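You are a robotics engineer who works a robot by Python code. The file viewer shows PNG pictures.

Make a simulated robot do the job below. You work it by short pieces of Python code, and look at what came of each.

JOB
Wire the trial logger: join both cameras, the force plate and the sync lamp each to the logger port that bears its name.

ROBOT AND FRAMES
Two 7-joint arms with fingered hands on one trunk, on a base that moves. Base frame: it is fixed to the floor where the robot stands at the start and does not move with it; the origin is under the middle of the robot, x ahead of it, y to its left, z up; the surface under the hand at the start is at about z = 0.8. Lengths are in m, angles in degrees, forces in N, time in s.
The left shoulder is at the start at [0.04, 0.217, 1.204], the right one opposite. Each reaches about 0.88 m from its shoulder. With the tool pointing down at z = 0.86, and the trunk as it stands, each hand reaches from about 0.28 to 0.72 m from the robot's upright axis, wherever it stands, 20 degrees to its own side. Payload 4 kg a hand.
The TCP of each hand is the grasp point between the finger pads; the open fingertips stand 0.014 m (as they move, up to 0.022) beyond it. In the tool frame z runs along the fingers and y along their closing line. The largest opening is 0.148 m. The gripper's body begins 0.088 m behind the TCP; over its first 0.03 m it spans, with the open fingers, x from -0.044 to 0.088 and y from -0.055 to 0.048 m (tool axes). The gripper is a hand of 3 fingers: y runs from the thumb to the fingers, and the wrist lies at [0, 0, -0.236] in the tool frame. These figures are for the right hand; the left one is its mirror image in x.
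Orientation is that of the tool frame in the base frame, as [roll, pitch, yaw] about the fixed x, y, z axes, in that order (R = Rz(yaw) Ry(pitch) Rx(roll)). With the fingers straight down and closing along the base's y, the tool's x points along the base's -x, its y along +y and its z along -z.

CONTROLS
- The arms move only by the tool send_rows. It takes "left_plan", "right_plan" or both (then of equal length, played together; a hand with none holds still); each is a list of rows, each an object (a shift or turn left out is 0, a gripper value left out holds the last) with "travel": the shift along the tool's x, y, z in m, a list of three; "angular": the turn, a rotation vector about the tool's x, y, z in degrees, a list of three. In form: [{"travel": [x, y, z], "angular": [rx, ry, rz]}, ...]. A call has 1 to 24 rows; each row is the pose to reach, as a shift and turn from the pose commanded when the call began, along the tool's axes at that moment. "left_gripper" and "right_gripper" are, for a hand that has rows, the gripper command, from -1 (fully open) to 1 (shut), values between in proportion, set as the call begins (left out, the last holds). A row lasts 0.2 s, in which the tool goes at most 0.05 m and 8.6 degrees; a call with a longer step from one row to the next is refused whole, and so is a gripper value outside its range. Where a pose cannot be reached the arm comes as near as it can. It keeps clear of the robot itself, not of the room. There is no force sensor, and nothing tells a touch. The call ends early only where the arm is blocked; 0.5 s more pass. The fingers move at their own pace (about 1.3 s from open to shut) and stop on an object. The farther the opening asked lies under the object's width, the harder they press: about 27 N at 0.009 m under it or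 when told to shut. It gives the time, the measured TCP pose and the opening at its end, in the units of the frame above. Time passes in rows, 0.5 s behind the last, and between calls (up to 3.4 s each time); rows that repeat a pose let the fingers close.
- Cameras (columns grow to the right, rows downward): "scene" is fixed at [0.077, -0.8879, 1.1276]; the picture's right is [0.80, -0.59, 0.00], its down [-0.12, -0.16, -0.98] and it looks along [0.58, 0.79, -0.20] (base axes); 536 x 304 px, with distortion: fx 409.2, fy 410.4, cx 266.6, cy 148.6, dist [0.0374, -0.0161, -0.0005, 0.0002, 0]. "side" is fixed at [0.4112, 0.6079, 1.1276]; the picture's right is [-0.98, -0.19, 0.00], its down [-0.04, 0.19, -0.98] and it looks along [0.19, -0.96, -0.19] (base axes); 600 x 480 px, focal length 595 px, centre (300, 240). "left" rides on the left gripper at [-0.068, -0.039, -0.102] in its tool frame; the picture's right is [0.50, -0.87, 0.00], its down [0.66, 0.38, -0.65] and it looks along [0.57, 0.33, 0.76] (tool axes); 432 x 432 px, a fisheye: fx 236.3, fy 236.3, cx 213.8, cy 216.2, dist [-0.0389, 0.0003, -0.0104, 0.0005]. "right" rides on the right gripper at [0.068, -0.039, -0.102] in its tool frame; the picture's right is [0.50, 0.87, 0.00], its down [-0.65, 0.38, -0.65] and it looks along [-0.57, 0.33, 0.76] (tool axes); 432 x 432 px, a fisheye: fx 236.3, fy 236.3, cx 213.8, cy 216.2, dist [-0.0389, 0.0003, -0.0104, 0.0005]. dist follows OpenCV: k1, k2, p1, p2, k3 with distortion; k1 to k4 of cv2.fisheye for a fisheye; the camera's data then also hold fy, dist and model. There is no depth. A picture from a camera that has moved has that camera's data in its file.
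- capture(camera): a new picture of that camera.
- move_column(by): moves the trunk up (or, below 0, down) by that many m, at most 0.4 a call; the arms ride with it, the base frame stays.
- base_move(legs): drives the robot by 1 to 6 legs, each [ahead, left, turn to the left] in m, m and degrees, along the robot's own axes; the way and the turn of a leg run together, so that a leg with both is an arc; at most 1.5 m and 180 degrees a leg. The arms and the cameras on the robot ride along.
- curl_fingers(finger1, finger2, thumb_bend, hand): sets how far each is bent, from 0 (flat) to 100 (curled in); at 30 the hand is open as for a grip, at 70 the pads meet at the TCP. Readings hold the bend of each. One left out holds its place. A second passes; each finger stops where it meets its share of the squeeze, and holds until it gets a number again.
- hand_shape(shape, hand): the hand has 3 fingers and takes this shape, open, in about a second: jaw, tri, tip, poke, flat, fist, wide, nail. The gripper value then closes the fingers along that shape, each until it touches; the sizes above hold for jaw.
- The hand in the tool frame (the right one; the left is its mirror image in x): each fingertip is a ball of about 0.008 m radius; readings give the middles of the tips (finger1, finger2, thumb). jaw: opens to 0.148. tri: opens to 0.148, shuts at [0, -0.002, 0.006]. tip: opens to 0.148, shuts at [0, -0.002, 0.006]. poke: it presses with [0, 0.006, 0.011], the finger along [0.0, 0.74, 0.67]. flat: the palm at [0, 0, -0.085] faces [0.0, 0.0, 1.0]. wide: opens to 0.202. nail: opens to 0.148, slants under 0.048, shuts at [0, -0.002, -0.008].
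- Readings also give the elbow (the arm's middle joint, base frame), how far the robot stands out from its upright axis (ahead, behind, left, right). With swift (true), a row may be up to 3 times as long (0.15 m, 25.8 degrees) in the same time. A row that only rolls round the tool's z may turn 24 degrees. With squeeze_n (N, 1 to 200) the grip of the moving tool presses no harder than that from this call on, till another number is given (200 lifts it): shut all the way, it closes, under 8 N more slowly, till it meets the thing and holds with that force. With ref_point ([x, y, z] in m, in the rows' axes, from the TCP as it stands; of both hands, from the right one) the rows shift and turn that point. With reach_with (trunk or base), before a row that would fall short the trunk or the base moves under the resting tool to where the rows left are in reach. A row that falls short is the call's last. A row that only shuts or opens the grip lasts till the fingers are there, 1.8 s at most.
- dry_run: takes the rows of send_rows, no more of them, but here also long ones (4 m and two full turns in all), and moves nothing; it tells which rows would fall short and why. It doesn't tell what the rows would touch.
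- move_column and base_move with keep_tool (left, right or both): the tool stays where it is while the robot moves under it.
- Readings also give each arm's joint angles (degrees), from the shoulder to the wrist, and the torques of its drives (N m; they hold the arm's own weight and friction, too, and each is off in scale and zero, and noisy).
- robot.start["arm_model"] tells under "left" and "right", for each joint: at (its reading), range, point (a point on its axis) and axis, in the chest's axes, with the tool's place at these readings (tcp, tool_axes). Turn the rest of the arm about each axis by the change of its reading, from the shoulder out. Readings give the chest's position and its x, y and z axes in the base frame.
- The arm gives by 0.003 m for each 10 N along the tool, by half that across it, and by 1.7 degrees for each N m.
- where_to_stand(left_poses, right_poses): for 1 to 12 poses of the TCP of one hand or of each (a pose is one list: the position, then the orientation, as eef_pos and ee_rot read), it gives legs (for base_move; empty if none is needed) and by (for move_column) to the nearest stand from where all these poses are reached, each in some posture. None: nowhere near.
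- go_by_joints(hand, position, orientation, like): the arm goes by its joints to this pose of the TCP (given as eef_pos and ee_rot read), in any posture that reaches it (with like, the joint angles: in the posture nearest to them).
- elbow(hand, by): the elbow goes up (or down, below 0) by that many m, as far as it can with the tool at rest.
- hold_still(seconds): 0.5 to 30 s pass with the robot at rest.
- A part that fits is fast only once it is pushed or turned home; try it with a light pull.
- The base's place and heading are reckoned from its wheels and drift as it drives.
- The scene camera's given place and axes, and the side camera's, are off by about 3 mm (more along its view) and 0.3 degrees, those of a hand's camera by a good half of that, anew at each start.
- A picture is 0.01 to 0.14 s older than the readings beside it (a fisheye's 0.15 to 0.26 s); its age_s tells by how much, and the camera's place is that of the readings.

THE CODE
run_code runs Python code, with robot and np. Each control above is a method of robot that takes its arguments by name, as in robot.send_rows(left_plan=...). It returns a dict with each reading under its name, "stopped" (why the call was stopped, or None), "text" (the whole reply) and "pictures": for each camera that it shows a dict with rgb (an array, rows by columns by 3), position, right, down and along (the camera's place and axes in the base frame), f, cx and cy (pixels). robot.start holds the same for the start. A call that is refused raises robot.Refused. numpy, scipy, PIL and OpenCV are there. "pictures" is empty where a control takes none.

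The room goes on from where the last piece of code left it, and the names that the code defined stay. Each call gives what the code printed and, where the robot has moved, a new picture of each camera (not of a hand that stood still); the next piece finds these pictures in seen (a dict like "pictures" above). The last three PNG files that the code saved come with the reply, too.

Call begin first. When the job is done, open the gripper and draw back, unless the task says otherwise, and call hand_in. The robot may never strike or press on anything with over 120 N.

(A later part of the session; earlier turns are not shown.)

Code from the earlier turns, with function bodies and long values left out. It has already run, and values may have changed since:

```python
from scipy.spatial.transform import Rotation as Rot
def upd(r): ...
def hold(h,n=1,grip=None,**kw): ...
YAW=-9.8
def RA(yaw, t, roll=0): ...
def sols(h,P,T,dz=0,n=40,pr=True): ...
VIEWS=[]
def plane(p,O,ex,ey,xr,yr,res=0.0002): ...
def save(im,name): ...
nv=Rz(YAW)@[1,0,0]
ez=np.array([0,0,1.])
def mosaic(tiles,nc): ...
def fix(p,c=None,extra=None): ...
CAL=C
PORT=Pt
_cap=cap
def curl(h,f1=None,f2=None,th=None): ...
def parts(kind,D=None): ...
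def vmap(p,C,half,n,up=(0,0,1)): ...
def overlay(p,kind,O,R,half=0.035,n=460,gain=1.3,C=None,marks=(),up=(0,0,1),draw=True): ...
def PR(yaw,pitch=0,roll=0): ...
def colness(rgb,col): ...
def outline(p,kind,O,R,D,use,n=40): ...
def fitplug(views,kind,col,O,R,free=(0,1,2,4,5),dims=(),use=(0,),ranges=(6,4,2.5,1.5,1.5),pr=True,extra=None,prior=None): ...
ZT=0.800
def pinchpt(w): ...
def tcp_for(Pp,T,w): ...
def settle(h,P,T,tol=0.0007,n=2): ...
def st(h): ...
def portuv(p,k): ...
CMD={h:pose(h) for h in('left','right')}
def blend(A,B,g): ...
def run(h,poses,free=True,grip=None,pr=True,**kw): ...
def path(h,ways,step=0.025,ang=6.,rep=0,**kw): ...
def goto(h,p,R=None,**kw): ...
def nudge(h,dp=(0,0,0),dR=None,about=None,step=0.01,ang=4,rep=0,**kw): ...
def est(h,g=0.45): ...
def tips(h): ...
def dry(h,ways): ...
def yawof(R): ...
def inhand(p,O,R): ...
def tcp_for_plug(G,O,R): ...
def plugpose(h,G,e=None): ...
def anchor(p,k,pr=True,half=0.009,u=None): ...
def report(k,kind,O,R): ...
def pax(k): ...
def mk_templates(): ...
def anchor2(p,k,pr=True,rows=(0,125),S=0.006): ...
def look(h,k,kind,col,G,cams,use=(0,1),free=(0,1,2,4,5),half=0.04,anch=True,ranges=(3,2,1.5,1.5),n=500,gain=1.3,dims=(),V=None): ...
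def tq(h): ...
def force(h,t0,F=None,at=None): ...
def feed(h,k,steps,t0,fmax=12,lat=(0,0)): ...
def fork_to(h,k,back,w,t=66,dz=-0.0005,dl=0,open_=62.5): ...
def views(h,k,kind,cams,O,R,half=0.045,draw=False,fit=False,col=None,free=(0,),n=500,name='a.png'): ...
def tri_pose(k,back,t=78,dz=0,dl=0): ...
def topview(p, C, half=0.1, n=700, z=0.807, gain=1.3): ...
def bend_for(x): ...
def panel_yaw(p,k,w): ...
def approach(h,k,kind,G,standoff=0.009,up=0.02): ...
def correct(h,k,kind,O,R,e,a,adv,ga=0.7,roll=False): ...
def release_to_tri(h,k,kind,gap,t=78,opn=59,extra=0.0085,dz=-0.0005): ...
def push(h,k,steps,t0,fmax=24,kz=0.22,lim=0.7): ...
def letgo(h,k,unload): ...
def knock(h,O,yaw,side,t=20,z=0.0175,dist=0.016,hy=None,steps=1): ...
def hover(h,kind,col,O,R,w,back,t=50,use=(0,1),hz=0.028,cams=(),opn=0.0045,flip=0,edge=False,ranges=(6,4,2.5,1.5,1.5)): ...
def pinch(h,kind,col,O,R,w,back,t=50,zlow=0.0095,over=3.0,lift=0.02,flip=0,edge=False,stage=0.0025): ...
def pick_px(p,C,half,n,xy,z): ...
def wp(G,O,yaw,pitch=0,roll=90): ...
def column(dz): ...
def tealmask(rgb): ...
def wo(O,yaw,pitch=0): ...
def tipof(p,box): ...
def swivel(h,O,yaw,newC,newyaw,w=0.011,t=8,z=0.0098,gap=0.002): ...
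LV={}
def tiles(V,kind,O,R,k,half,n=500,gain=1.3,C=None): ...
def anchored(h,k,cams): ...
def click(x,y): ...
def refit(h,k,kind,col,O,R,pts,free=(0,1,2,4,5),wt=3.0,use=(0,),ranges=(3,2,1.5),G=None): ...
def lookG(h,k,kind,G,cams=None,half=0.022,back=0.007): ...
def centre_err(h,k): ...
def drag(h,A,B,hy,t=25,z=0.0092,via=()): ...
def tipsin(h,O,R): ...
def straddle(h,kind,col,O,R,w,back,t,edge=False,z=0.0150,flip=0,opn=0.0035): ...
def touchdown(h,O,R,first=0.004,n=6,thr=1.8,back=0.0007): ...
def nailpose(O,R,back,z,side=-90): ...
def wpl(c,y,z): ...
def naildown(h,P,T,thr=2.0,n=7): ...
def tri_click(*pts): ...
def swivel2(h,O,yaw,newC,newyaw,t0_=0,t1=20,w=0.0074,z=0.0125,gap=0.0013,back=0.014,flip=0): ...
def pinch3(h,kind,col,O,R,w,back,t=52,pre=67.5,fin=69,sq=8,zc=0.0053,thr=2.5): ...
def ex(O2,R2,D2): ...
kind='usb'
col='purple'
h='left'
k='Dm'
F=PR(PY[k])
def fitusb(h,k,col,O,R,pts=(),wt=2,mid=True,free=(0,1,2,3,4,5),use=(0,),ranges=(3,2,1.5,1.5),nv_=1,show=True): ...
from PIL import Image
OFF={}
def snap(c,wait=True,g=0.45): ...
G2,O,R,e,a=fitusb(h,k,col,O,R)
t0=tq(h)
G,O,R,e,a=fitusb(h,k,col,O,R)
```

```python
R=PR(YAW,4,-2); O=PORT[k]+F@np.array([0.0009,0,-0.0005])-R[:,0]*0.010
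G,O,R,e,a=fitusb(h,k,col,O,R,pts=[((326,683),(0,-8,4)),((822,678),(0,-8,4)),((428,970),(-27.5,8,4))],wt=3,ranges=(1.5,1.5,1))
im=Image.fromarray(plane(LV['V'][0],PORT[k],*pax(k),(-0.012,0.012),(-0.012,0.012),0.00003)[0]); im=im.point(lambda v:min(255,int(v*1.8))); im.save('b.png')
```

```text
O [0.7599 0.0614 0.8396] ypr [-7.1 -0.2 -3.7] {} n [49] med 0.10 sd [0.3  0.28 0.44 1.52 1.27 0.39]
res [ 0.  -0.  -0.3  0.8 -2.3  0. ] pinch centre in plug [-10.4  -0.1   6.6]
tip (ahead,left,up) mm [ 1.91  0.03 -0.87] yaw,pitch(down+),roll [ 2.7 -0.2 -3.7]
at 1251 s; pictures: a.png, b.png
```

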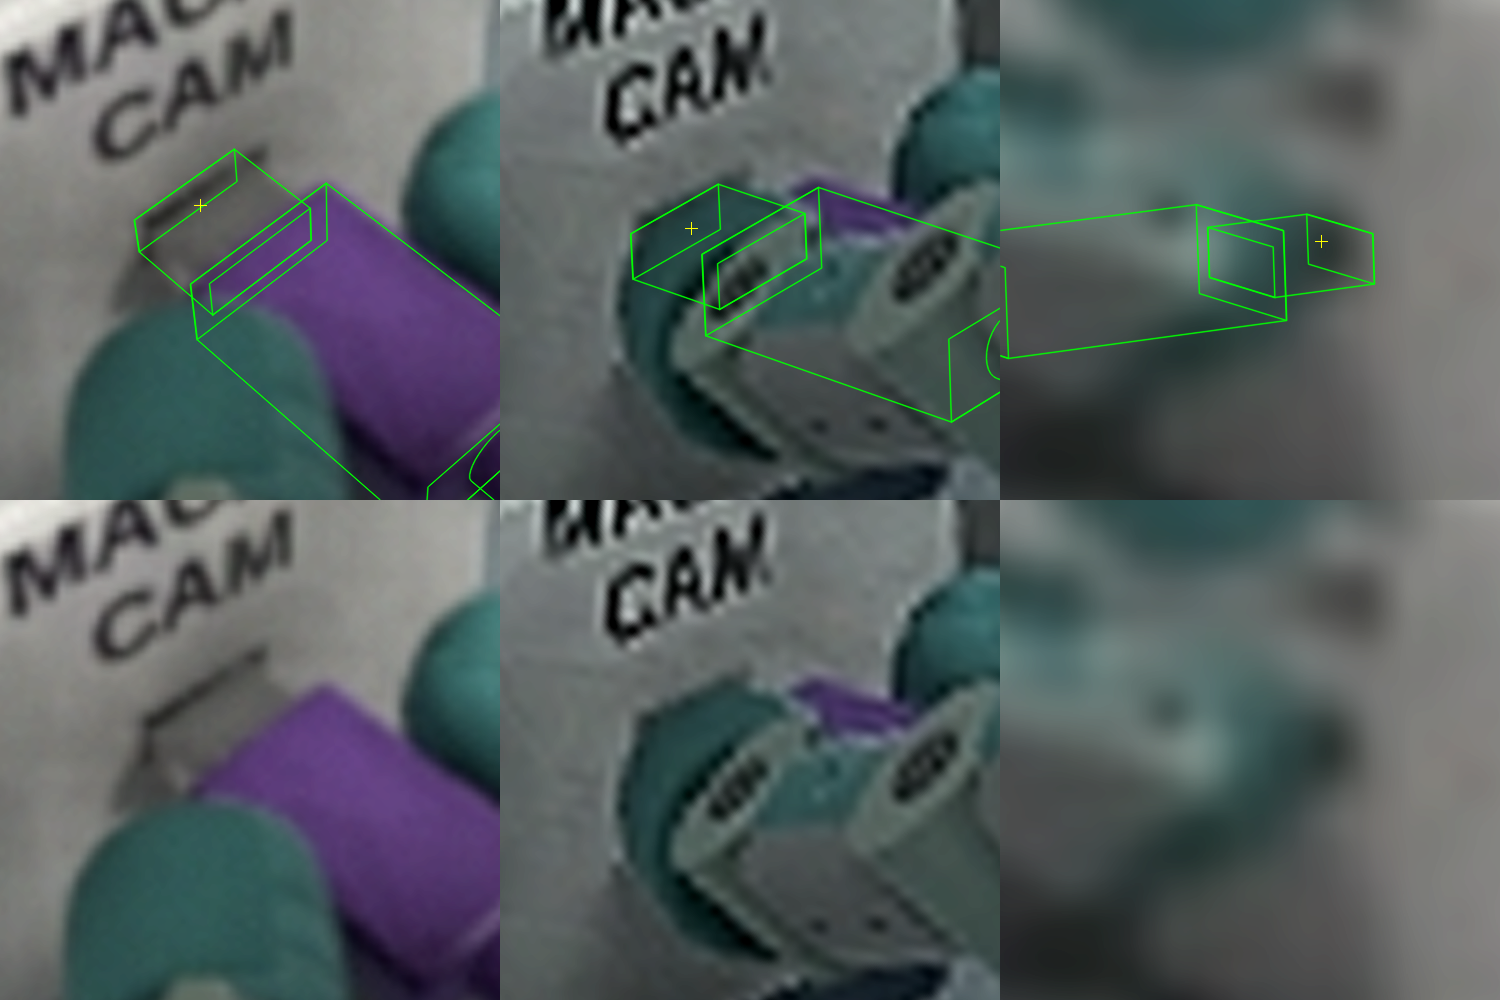

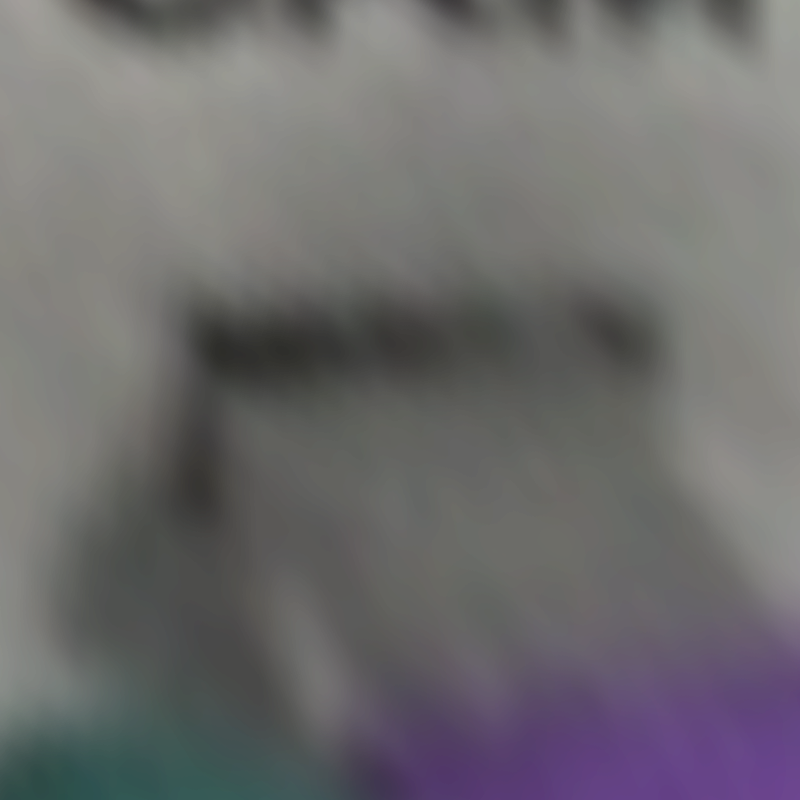

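```python
P,T=CMD[h]
c=tips(h)[:2].mean(0); print(c)
path(h,[(P-nv*0.004,T),(P-nv*0.012-ez*0.006,T),(P-nv*0.022-ez*0.034,T)],step=0.006)
print(tips(h)[:2])
```

```text
[0.7486 0.0622 0.8462]
left cmd [0.7265 0.0662 0.8239] read-cmd [-0.8  1.4  0.4] [-0.   0.2  0.1]
[[0.7286 0.08   0.8126]
 [0.7255 0.0542 0.813 ]]
at 1254 s; pictures: scene, left, side
```

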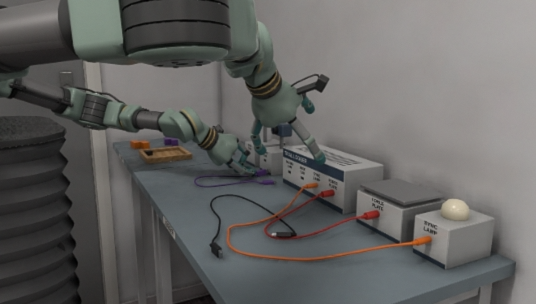

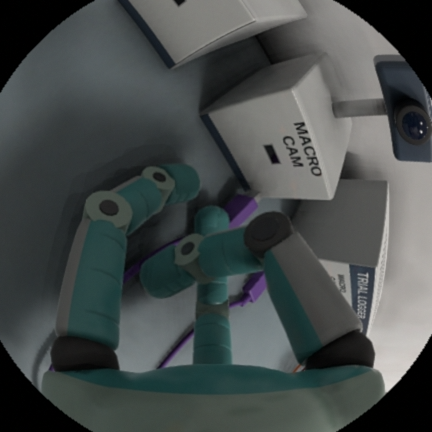

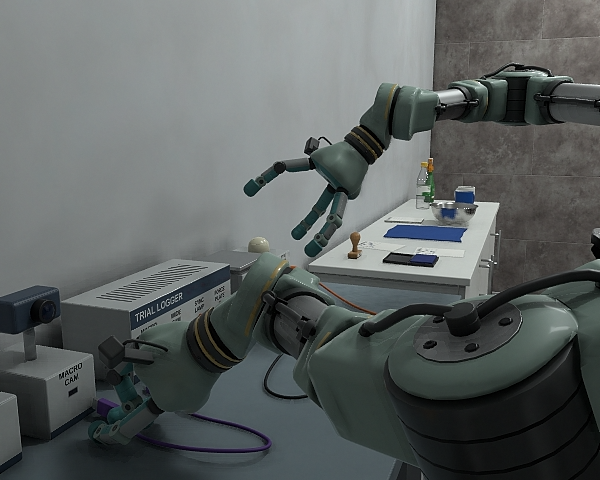

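```python
nudge(h,ez*0.04-nv*0.01,step=0.015)
goto(h,[0.70,0.02,0.90],RA(YAW,35),step=0.02)
curl(h,55,55,100)
p=snap(h); sd=snap('side',wait=False); sc=snap('scene',wait=False)
save(np.hstack([topview(p,[0.68,0.02],0.12,800),topview(sd,[0.68,0.02],0.12,800)]),'a.png')
```

```text
left cmd [0.7164 0.0681 0.8638] read-cmd [-1.5  1.2 -0.3] [-0.   0.1  0.1]
left cmd [0.7001 0.02   0.8998] read-cmd [ 0.9 -0.1 -1.6] [0.1 0.2 0. ]
bend [61.0, 62.0, 100.0] tips [[-0.0214, 0.0131, 0.0057], [0.0201, 0.0119, 0.005], [-0.0007, 0.0277, -0.0379]] w 0.0368
at 1258 s; pictures: scene, left, side, a.png
```

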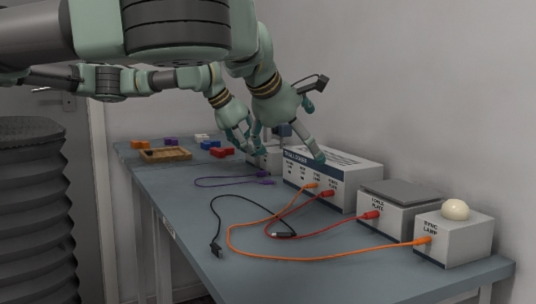

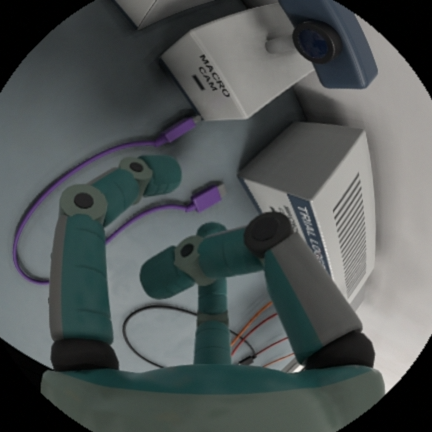

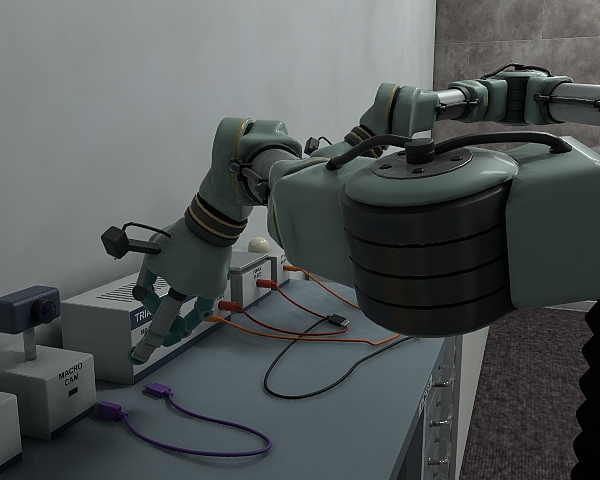

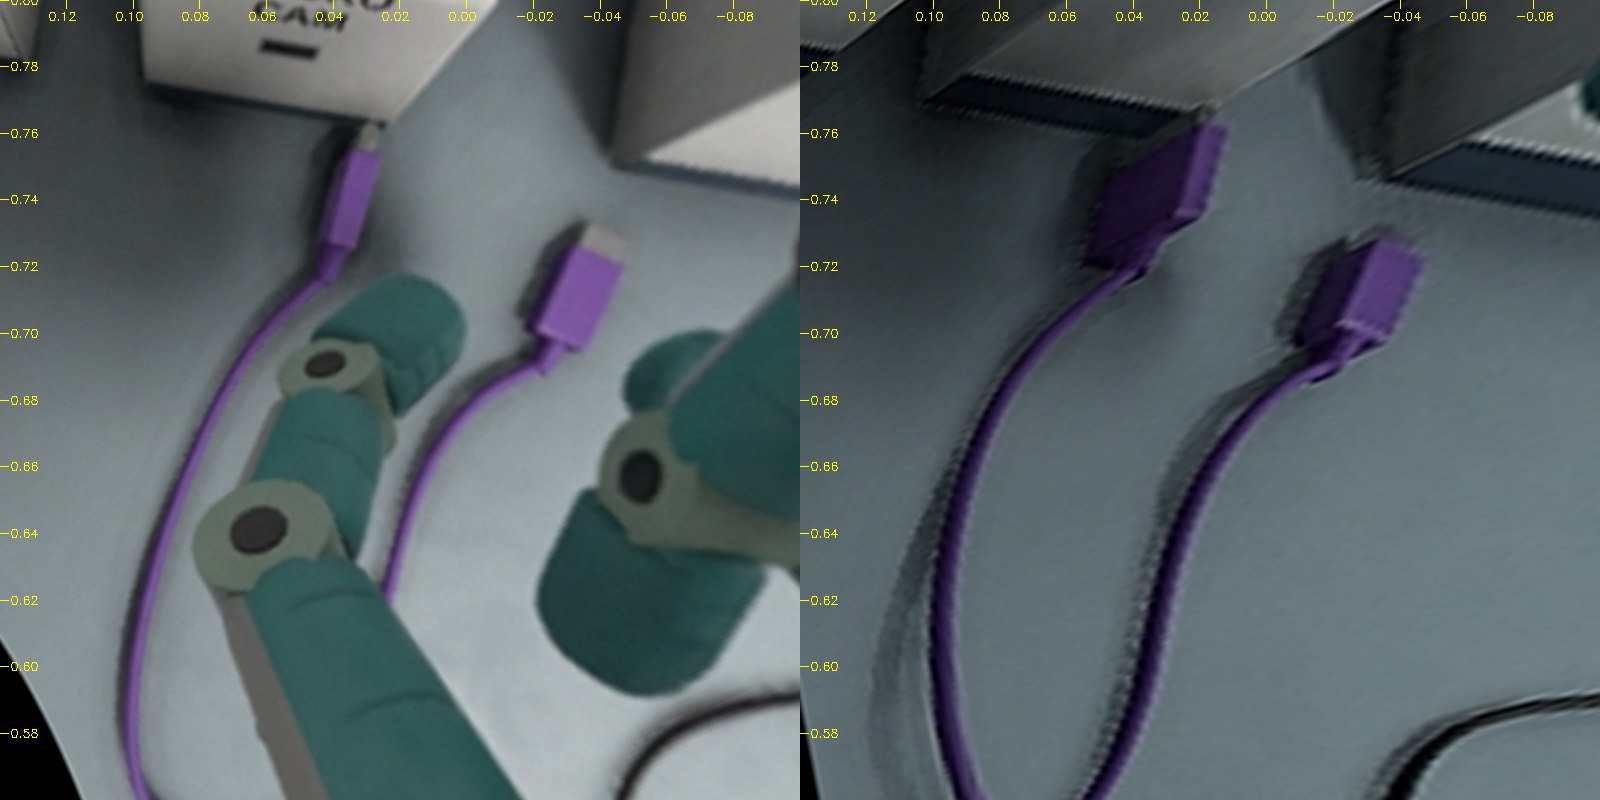

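```python
def giver_T(psi,tg=0,side=-1):
    # plug flat with heading psi; giver comes from plug's right (side=-1) or left (+1), thumb toward the nose; tg>0 leans the wrist toward the nose
    Fp=PR(psi); z=-side*Fp[:,1]*np.cos(np.radians(tg))-Fp[:,0]*np.sin(np.radians(tg)); y=-(Fp[:,0]-z*(z@Fp[:,0])); y/=np.linalg.norm(y)
    return np.c_[np.cross(y,z),y,z]
psi=-60
for Pk in ([0.58,0.0],[0.56,0.02]):
    Tg=RA(psi,0); Th=giver_T(psi)
    print(np.round(Rot.from_matrix(Th@Tg.T).as_rotvec(degrees=True),1))
    Tm=Rot.from_rotvec(Rot.from_matrix(Th@Tg.T).as_rotvec()/2).as_matrix()@Tg
    dry('right',[([0.56,-0.15,0.92],RA(-20,15)),(np.r_[Pk,0.86],Tg),(np.r_[Pk,0.815],Tg),(np.r_[Pk,0.90],Tg),([0.56,0.0,0.92],Tm),([0.56,0.0,0.92],Th)])
sols('right',[0.56,0,0.92],Th,pr=3); print()
sols('right',[0.58,0,0.815],Tg,pr=3); print()
sols('left',[0.555,0.01,0.93],RA(psi,50),pr=3)
dry('left',[([0.74,0.035,0.85],RA(-17,45)),([0.74,0.035,0.82],RA(-17,45)),([0.58,0.0,0.83],RA(psi,45)),([0.50,0.14,0.97],RA(psi,50)),([0.555,0.01,0.93],RA(psi,50)),([0.74,0.063,0.86],RA(YAW,50))]);
```

```text
[ 45.  -77.9   0. ]
right hand would fall short: row 2, 3, 4, 5 (row 2: the arm would meet the other arm; short by 0.054 m and 15.0 degrees; another posture of the arm reaches the last pose; with reach_with the robot looks for a place from which the rows are in reach)
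[ 45.  -77.9   0. ]
right hand would fall short: row 2, 3, 4, 5 (row 2: the arm would meet the other arm; short by 0.078 m and 18.0 degrees; another posture of the arm reaches the last pose; with reach_with the robot looks for a place from which the rows are in reach)
  m27 [  77.   28. -118.  117.  -13.  -82.   49.] [ 0.36 -0.37  1.05]
  m27 [  75.   29. -115.  117.  -14.  -80.   46.] [ 0.36 -0.37  1.04]
  m27 [ 56.  33. -90. 117. -18. -65.  22.] [ 0.31 -0.39  0.95]

  m16 [  60.   -7.  -38.   60.   90. -146.  -22.] [ 0.36 -0.16  0.97]
  m10 [  56.  -13.  -24.   60.   80. -154.  -24.] [ 0.35 -0.13  0.96]
  m9 [  56.  -13.  -23.   60.   80. -155.  -24.] [ 0.35 -0.12  0.96]

  m33 [  64.   34.  -62.  108. -131.   68.  -12.] [0.33 0.4  1.  ]
  m18 [ 110.   30. -129.  108. -126.   13.   44.] [0.35 0.38 1.23]
  m15 [  41.   10.  -20.  108.   89. -115. -157.] [0.3  0.27 0.88]
every row is in reach
at 1258 s; pictures: scene, side
```

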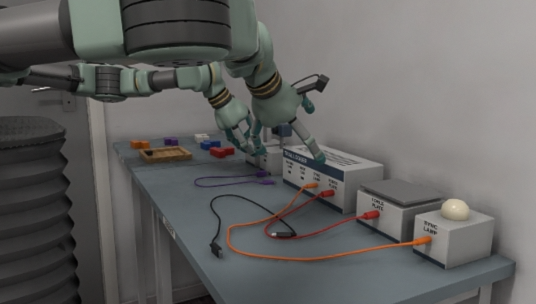

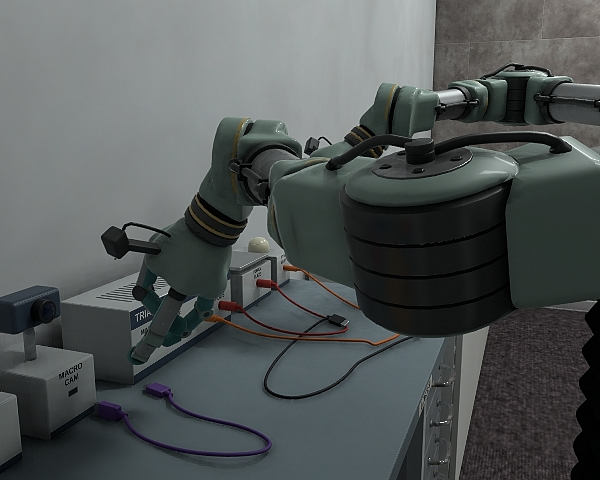

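```python
RB=PR(-17,0,-90); OB=np.array([0.753,0.031,ZT+0.008])
OB,RB,_=fitplug([p,sd],'usb','purple',OB,RB,free=(0,2,4),use=(0,))
OB,RB,_=fitplug([p,sd],'usb','purple',OB,RB,free=(0,1,2,3,4,5),use=(0,),ranges=(2,1.5))
RAp=PR(-27); OA=np.array([0.724,-0.037,ZT+0.004])
OA,RAp,_=fitplug([p,sd],'usb','purple',OA,RAp,free=(0,1,5),use=(0,))
save(mosaic([overlay(q,'usb',O_,R_,0.035,450,gain=1.5) for O_,R_ in((OB,RB),(OA,RAp)) for q in(p,sd)],4),'a.png')
save(np.hstack([topview(sc,[0.58,-0.1],0.25,800),topview(sd,[0.58,-0.1],0.25,800)]),'b.png')
```

```text
O [0.7527 0.0323 0.808 ] ypr [-13.7   0.  -90. ] {} n [53, 46] med 0.26 sd [0.3  0.2  0.76]
O [0.7529 0.032  0.8076] ypr [-13.6  -0.9 -91.2] {} n [52, 46] med 0.12 sd [0.34 0.4  0.24 0.76 0.9  1.48]
O [ 0.7232 -0.0394  0.804 ] ypr [-24.9   0.    0. ] {} n [56, 33] med 0.17 sd [0.18 0.23 0.86]
at 1258 s; pictures: a.png, b.png
```

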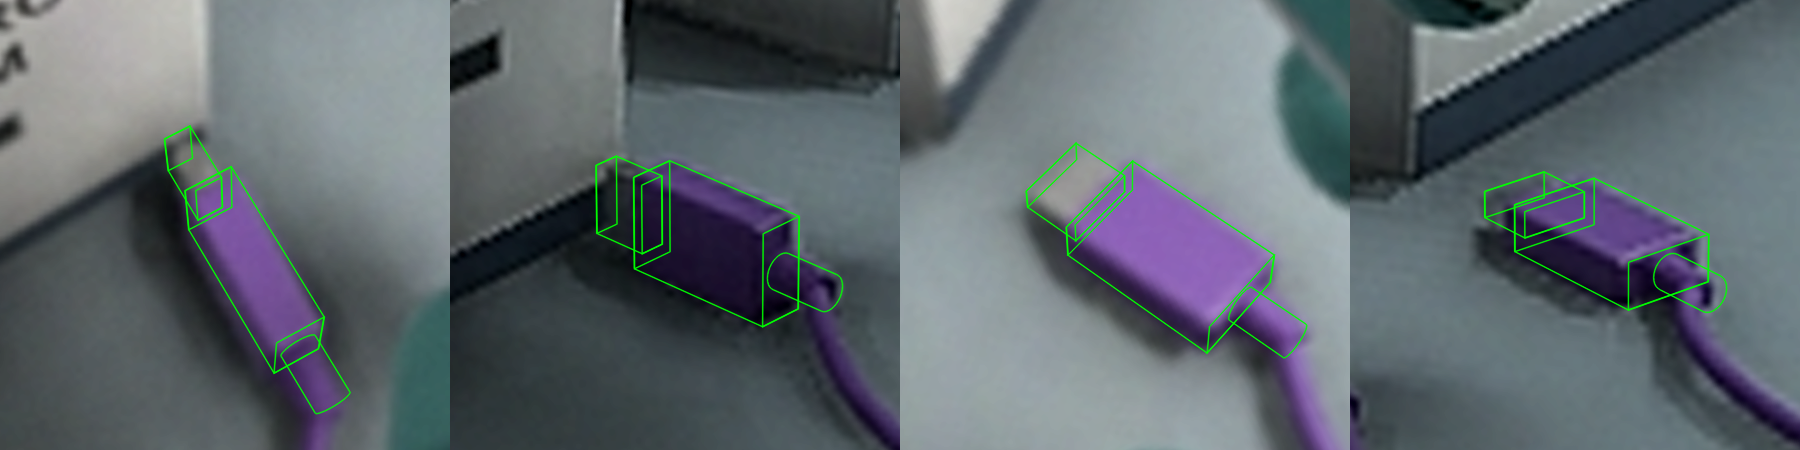

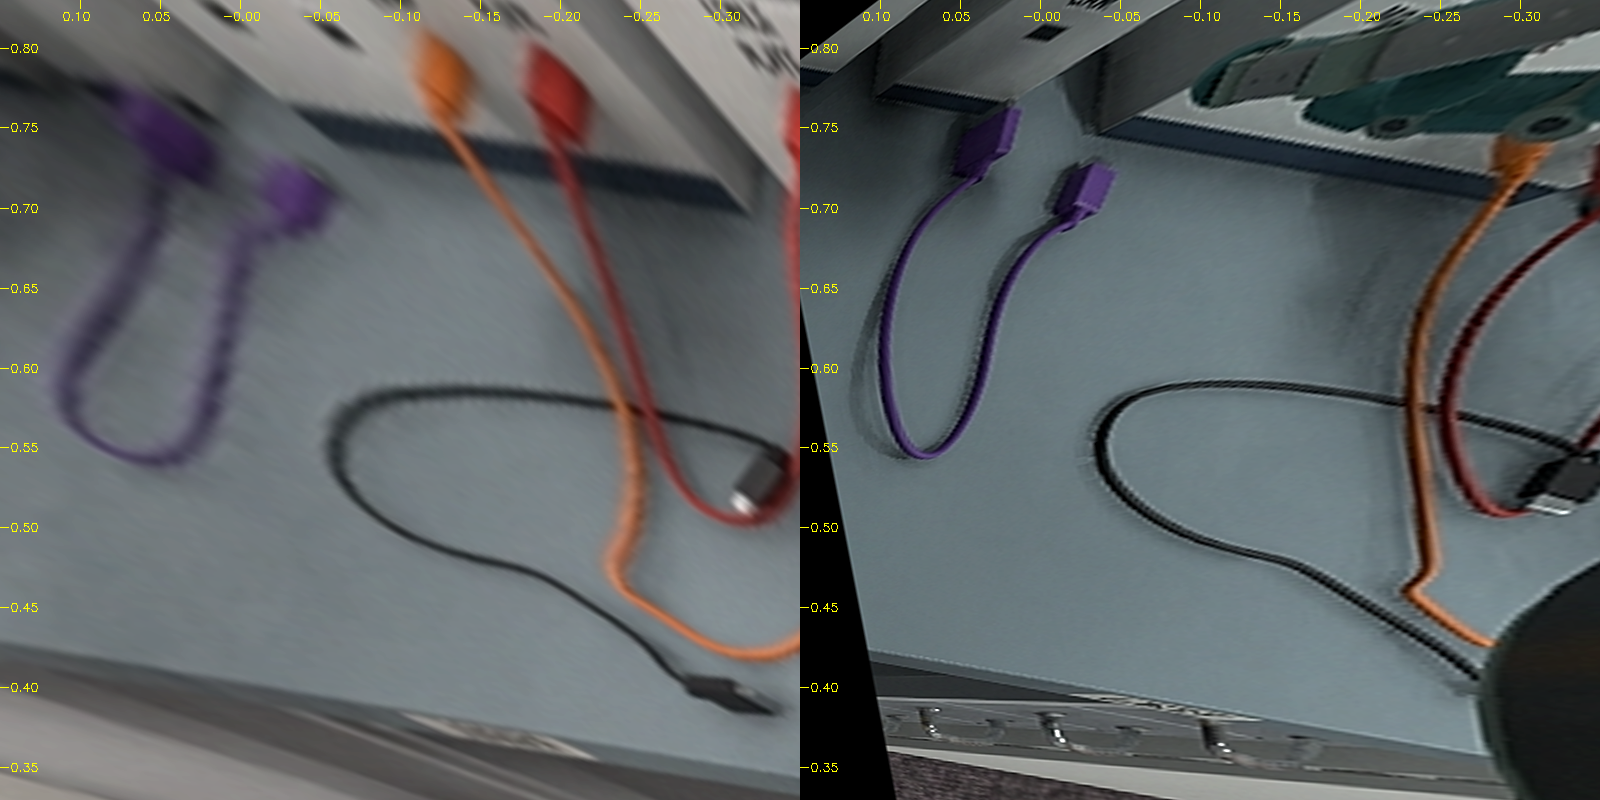

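```python
for Pk in ([0.50,0.0],[0.52,0.03],[0.55,0.0],[0.62,-0.05],[0.62,-0.12],[0.52,-0.1]):
    for yw,t in ((-60,0),(-30,0),(120,15)):
        print(Pk,yw,t); sols('right',np.r_[Pk,0.815],RA(yw,t),pr=2,n=20)
```

```text
[0.5, 0.0] -60 0
  m34 [ 85.  11. -98.  86. 115. -96. -15.] [ 0.4  -0.26  1.1 ]
  m2 [  55.    2.  -50.   86.  119. -162.   12.] [ 0.35 -0.21  0.94]
[0.5, 0.0] -30 0
  m12 [  71.   10.  -76.   86. -152.  122.   59.] [ 0.39 -0.25  1.02]
  m9 [  69.   10.  -74.   86. -155.  125.   57.] [ 0.38 -0.25  1.01]
[0.5, 0.0] 120 15
  m39 [  74.   16.  -81.   83. -125.  101.  -87.] [ 0.39 -0.29  1.04]
  m19 [ 102.    9. -128.   83.  141.  -58.  129.] [ 0.4  -0.25  1.19]
[0.52, 0.03] -60 0
  m28 [  80.    5.  -90.   76.  114. -105.  -16.] [ 0.4  -0.22  1.07]
  m2 [  55.   -5.  -45.   76.  110. -162.    5.] [ 0.35 -0.16  0.94]
[0.52, 0.03] -30 0
  m16 [  73.    5.  -78.   76. -148.  117.   59.] [ 0.39 -0.22  1.03]
  m9 [  71.    4.  -74.   76. -155.  123.   55.] [ 0.39 -0.21  1.02]
[0.52, 0.03] 120 15
  m33 [  75.   10.  -81.   73. -124.  100.  -90.] [ 0.39 -0.25  1.04]
  m19 [  99.    4. -126.   73.  145.  -62.  128.] [ 0.4  -0.22  1.17]
[0.55, 0.0] -60 0
  m2 [  55.   -6.  -37.   71.  103. -162.   -5.] [ 0.35 -0.16  0.95]
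  m2 [  69.    5.  -67.   71. -162.  126.   74.] [ 0.38 -0.22  1.01]
[0.55, 0.0] -30 0
  m19 [  75.    7.  -79.   71. -145.  115.   54.] [ 0.39 -0.23  1.04]
  m4 [  69.    5.  -68.   71. -160.  125.   45.] [ 0.39 -0.22  1.01]
[0.55, 0.0] 120 15
  m34 [  77.   11.  -83.   66. -121.  100.  -98.] [ 0.39 -0.26  1.05]
  m21 [  68.    9.  -65.   66. -143.  116. -107.] [ 0.38 -0.25  1.01]
[0.62, -0.05] -60 0
  m14 [  61.   -9.  -21.   49.   70. -141.  -42.] [ 0.37 -0.15  0.98]
  m4 [ 60. -19.   5.  50. 110. 141.  14.] [ 0.35 -0.1   0.98]
[0.62, -0.05] -30 0
  m20 [  77.    5.  -76.   50. -144.  111.   37.] [ 0.4  -0.22  1.06]
  m13 [  61.  -10.  -19.   49.   68. -142.  -72.] [ 0.37 -0.15  0.98]
[0.62, -0.05] 120 15
  m29 [  81.    6.  -86.   38. -114.  101. -121.] [ 0.4  -0.22  1.07]
  m14 [  65.   -9.   -6.   38.   69. -137.  127.] [ 0.38 -0.16  1.01]
[0.62, -0.12] -60 0
  m35 [  81.   15.  -88.   57. -129.  103.   70.] [ 0.4  -0.28  1.08]
  m13 [  58.   -3.  -17.   57.   76. -151.  -41.] [ 0.36 -0.19  0.96]
[0.62, -0.12] -30 0
  m18 [  75.   14.  -74.   57. -146.  113.   33.] [ 0.39 -0.28  1.05]
  m14 [  99.    9. -133.   57.  -77.   73.   46.] [ 0.4  -0.25  1.17]
[0.62, -0.12] 120 15
  m38 [  80.   15.  -86.   44. -114.  102. -124.] [ 0.39 -0.28  1.07]
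  m20 [  73.   13.  -61.   44. -144.  117. -132.] [ 0.39 -0.27  1.04]
[0.52, -0.1] -60 0
  m2 [  54.   14.  -46.   90.  122. -162.    4.] [ 0.34 -0.29  0.94]
  m2 [  65.   21.  -65.   90. -162.  131.   73.] [ 0.36 -0.32  0.99]
[0.52, -0.1] -30 0
  m13 [  69.   23.  -73.   90. -151.  122.   50.] [ 0.37 -0.33  1.02]
  m2 [  65.   21.  -65.   90. -162.  131.   43.] [ 0.36 -0.32  0.99]
[0.52, -0.1] 120 15
  m43 [  75.   28.  -81.   83. -121.  101.  -97.] [ 0.37 -0.36  1.05]
  m17 [  62.   24.  -59.   83. -147.  123. -111.] [ 0.35 -0.34  0.99]
at 1258 s; pictures: none, as the robot has not moved
```

```python
h='left'; hold(h,1,squeeze_n=12)
O,R=hover(h,'usb','purple',OB,RB,0.008,0.015,t=47,hz=0.030,use=(0,),edge=True,opn=0.005)
T=RA(yawof(R),47); Pp=O-0.015*R[:,0]; Pp[2]=ZT+0.018
goto(h,tcp_for(Pp,T,0.008),T,step=0.005)
pa=snap(h); O,R,_=fitplug([pa],'usb','purple',O,R,free=(0,2,4),use=(0,),ranges=(4,2.5,1.5,1.5)); print(tipsin(h,O,R))
save(np.hstack([overlay(q,'usb',O,R,0.04,600,marks=tips(h),gain=1.5) for q in (pa,snap('side',wait=False))]),'a.png')
```

```text
left cmd [0.7393 0.0354 0.8548] read-cmd [1.7 0.4 1.8] [-0.1  0.2 -0.1]
bend [62.0, 63.0, 100.0] tips [[-0.0185, 0.0108, 0.006], [0.019, 0.0115, 0.0059], [0.0002, 0.0284, -0.0377]] w 0.0363
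left cmd [0.7392 0.0354 0.8395] read-cmd [ 1.1  0.9 -0.6] [-0.1  0.3 -0.1]
[69.7, 15.3, -76.9, 71.1, 52.8, -65.7, -111.6]
O [0.7518 0.032  0.8076] ypr [-11.5  -0.9 -91.3] {} n [50] med 0.15 sd [0.14 0.16 0.7 ]
left cmd [0.7379 0.035  0.8274] read-cmd [ 0.8  1.1 -1. ] [ 0.1 -0.1  0.1]
O [0.7522 0.0322 0.8076] ypr [-10.5  -0.9 -91.3] {} n [59] med 0.26 sd [0.14 0.19 0.77]
[[-16.9, -8.2, 18.4], [-16.9, -7.9, -18.0]]
at 1264 s; pictures: scene, left, side, b.png, a.png
```

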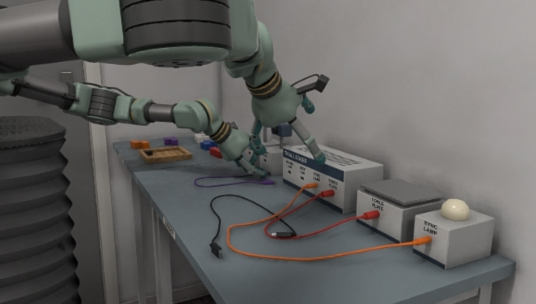

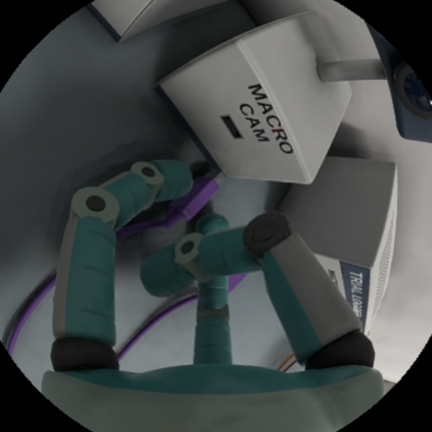

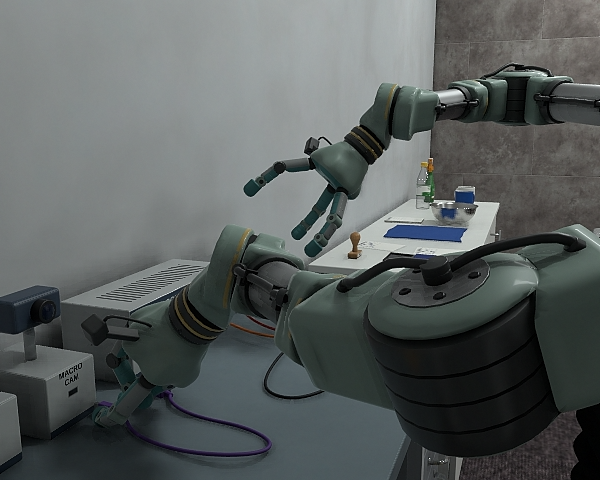

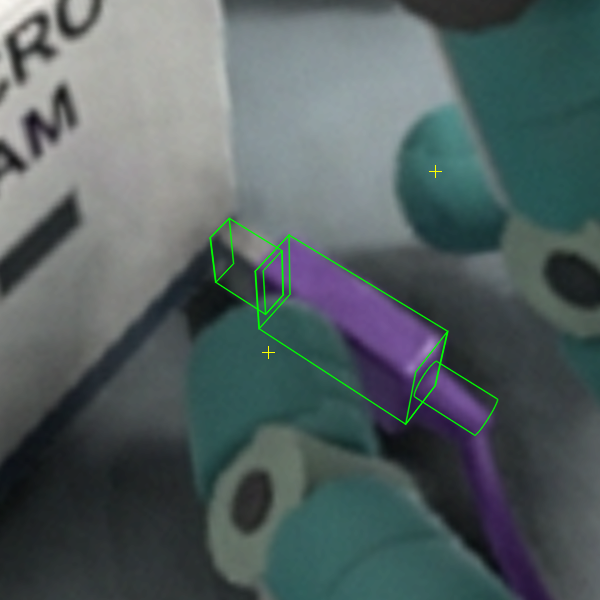

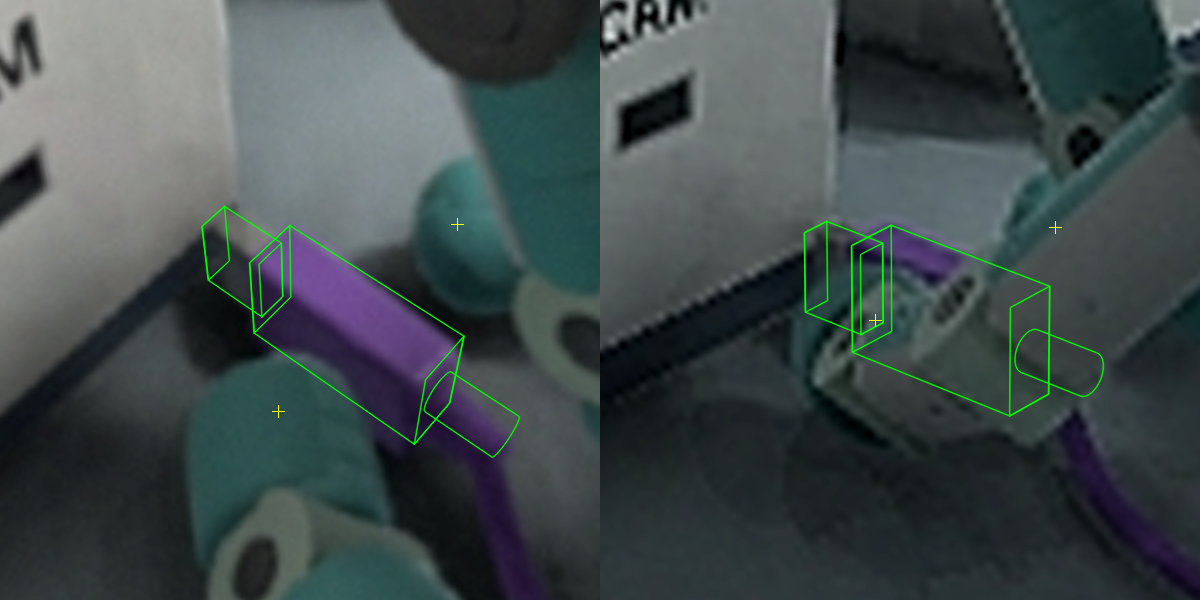

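```python
nudge(h,-ez*0.0045+R[:,0]*0.001,free=False,step=0.003); curl(h,66,66); nudge(h,-ez*0.002,free=False,step=0.003); print(tipsin(h,O,R))
curl(h,70,70); print(tipsin(h,O,R))
nudge(h,-R[:,0]*0.008+ez*0.008,step=0.003,free=False)
pa=snap(h); sd=snap('side',wait=False)
O2,R2,_=fitplug([pa],'usb','purple',O-R[:,0]*0.008+ez*0.008,R,free=(0,1,2,4,5),use=(0,),ranges=(3,2.5,1.5,1.5)); print(tipsin(h,O2,R2))
G=inhand(pa,O2,R2)
save(np.hstack([overlay(q,'usb',O2,R2,0.04,600,marks=tips(h),gain=1.5) for q in (pa,sd)]),'a.png')
```

```text
left cmd [0.7389 0.0348 0.8229] read-cmd [-0.7  0.8  0.3] [ 0.1 -0.1 -0. ]
bend [66.0, 66.0, 100.0] tips [[-0.0136, 0.0072, 0.0063], [0.0128, 0.0087, 0.0057], [0.0002, 0.0284, -0.0377]] w 0.0358
left cmd [0.7389 0.0348 0.8209] read-cmd [-0.4  0.8 -0.3] [ 0.1 -0.1 -0. ]
[[-13.8, -4.1, 14.0], [-15.8, -2.8, -12.4]]
bend [68.0, 67.0, 100.0] tips [[-0.0102, 0.0049, 0.0076], [0.0109, 0.0047, 0.0088], [0.0002, 0.0282, -0.0389]] w 0.0379
[[-11.5, -4.8, 10.5], [-10.8, -3.6, -10.6]]
left cmd [0.731  0.0363 0.8288] read-cmd [-0.5  0.2  0.7] [ 0.1 -0.1 -0. ]
O [0.7459 0.0331 0.8168] ypr [-10.4  -2.2 -91.3] {} n [36] med 0.08 sd [0.41 0.87 0.51 2.09 1.61]
[[-13.6, -3.3, 11.2], [-13.9, -2.9, -9.7]]
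at 1269 s; pictures: scene, left, side, a.png
```

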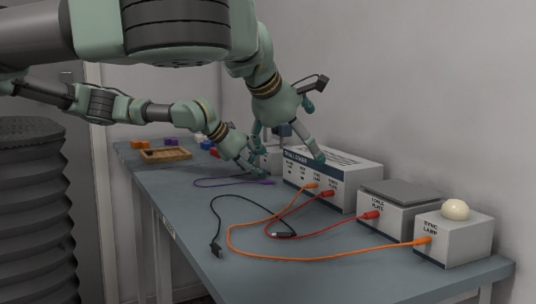

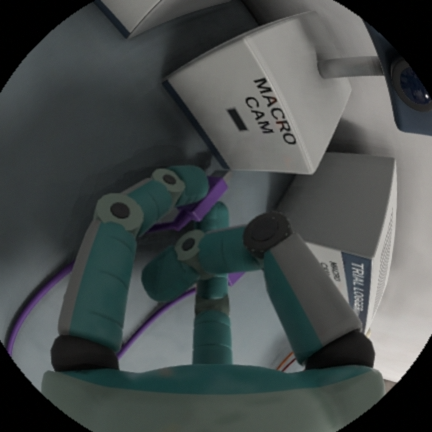

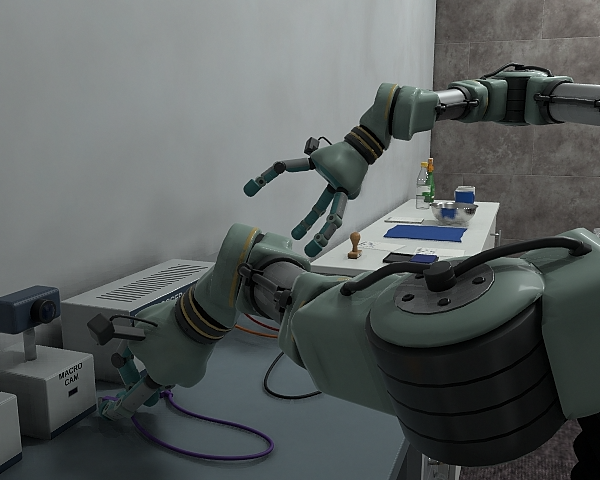

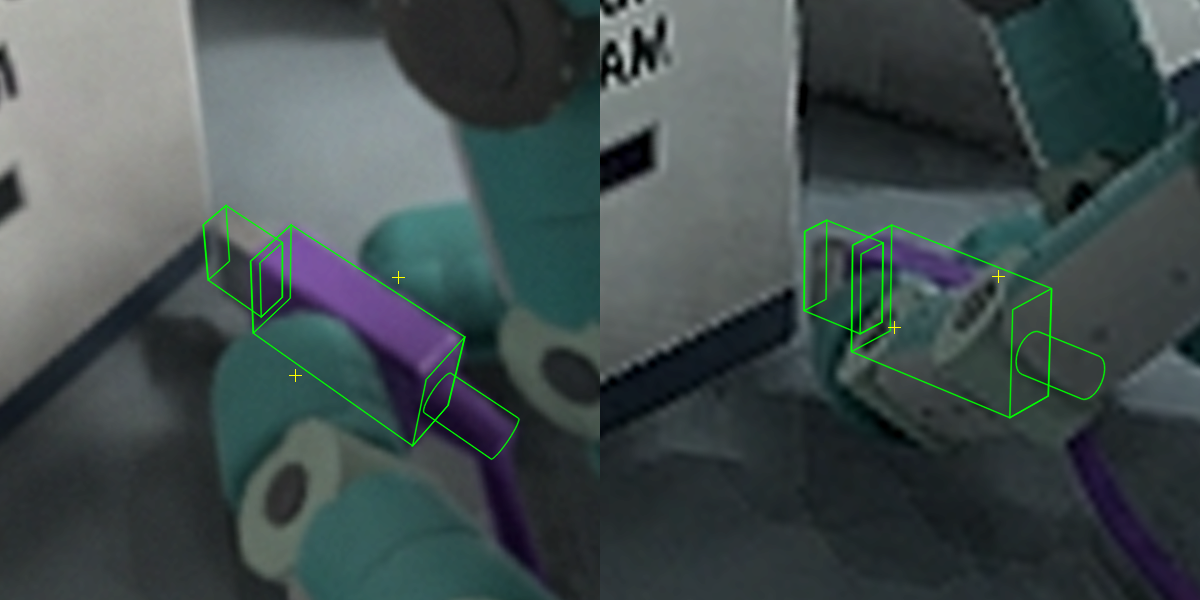

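```python
def carry(h,G,ways,step=0.012,ang=4):
    return path(h,[tcp_for_plug(G,np.array(o,float),r) for o,r in ways],step=step,ang=ang)
carry(h,G,[([0.70,0.06,0.83],PR(-20,0,-90)),([0.62,0.10,0.835],PR(-45,0,-90)),([0.54,0.07,0.825],PR(-60,0,-90))])
pa=snap(h); sd=snap('side',wait=False); sc=snap('scene',wait=False)
O2,R2=plugpose(h,G)
save(np.hstack([overlay(pa,'usb',O2,R2,0.04,700,marks=tips(h),gain=1.5),topview(sc,[0.58,0.05],0.2,700),topview(pa,[0.58,0.05],0.2,700)]),'a.png')
```

```text
left cmd [0.5327 0.0829 0.838 ] read-cmd [-0.1 -1.6  0.2] [-0.1  0.1  0.1]
at 1275 s; pictures: scene, left, side
```

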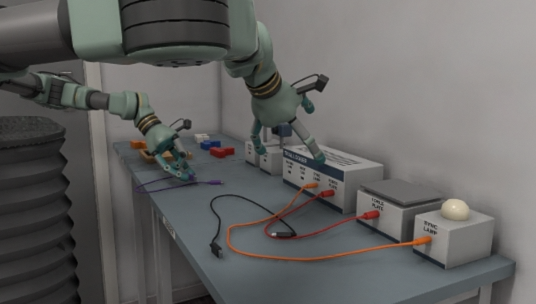

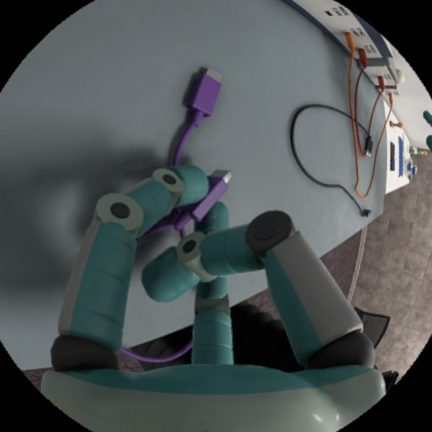

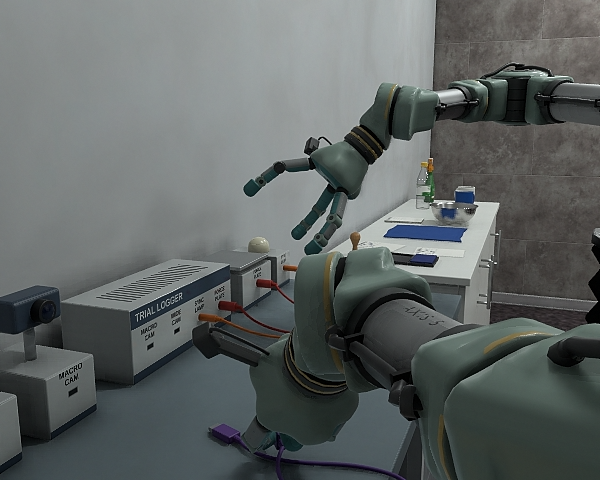

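```python
save(np.hstack([topview(sd,[0.53,0.08],0.15,700),topview(pa,[0.53,0.08],0.15,700)]),'a.png')
save(overlay(pa,'usb',O2,R2,0.04,600,marks=tips(h),gain=1.5),'b.png')
```

```text
at 1275 s; pictures: a.png, b.png
```

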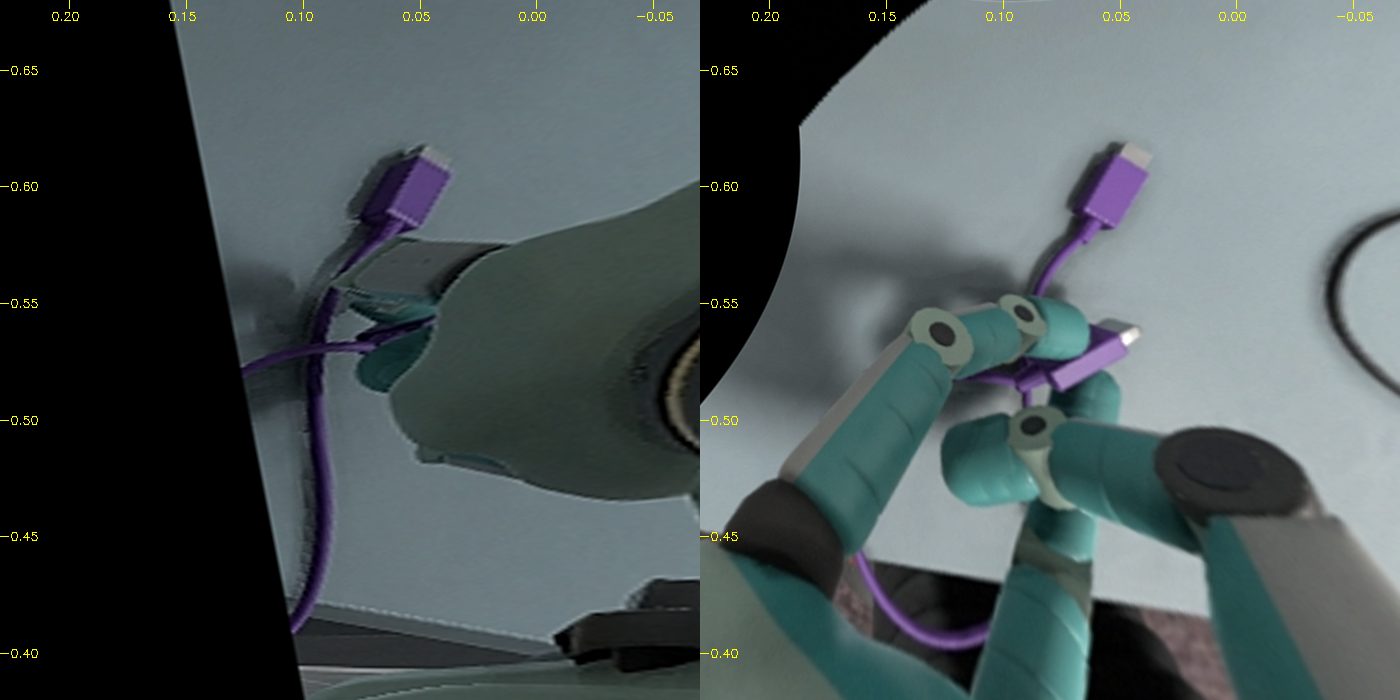

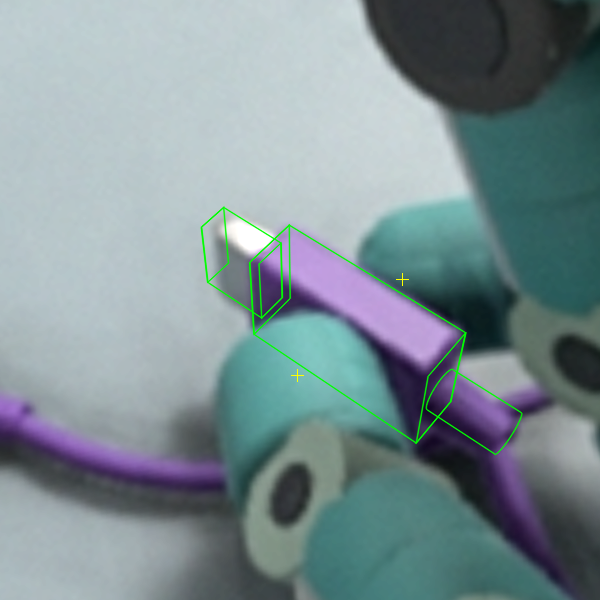

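```python
carry(h,G,[([0.56,0.025,0.818],PR(-60,0,-90)),([0.56,0.025,0.8095],PR(-60,0,-90))],step=0.008)
t0=tq(h)
for i in range(4):
    nudge(h,-ez*0.001,free=False,pr=False); f=force(h,t0); print(np.round(f,1),np.round(tips(h)[:2,2],4))
    if f[2]>1.5: break
pa=snap(h); O2,R2=plugpose(h,G)
curl(h,66,66); curl(h,62,62)
pb=snap(h)
save(np.hstack([overlay(q,'usb',O2,R2,0.04,600,marks=tips(h),gain=1.2) for q in (pa,pb)]),'b.png')
```

```text
left cmd [0.5526 0.038  0.8224] read-cmd [-0.6 -1.1 -0.3] [-0.1  0.1  0.1]
[-1.1  1.6  1.8] [0.8119 0.8107]
bend [66.0, 66.0, 100.0] tips [[-0.0112, 0.0055, 0.0085], [0.0116, 0.0074, 0.0093], [0.0008, 0.0271, -0.0417]] w 0.0408
bend [62.0, 62.0, 100.0] tips [[-0.018, 0.0098, 0.0067], [0.0177, 0.0107, 0.0083], [0.0005, 0.0281, -0.0393]] w 0.0382
at 1282 s; pictures: scene, left, side, b.png
```

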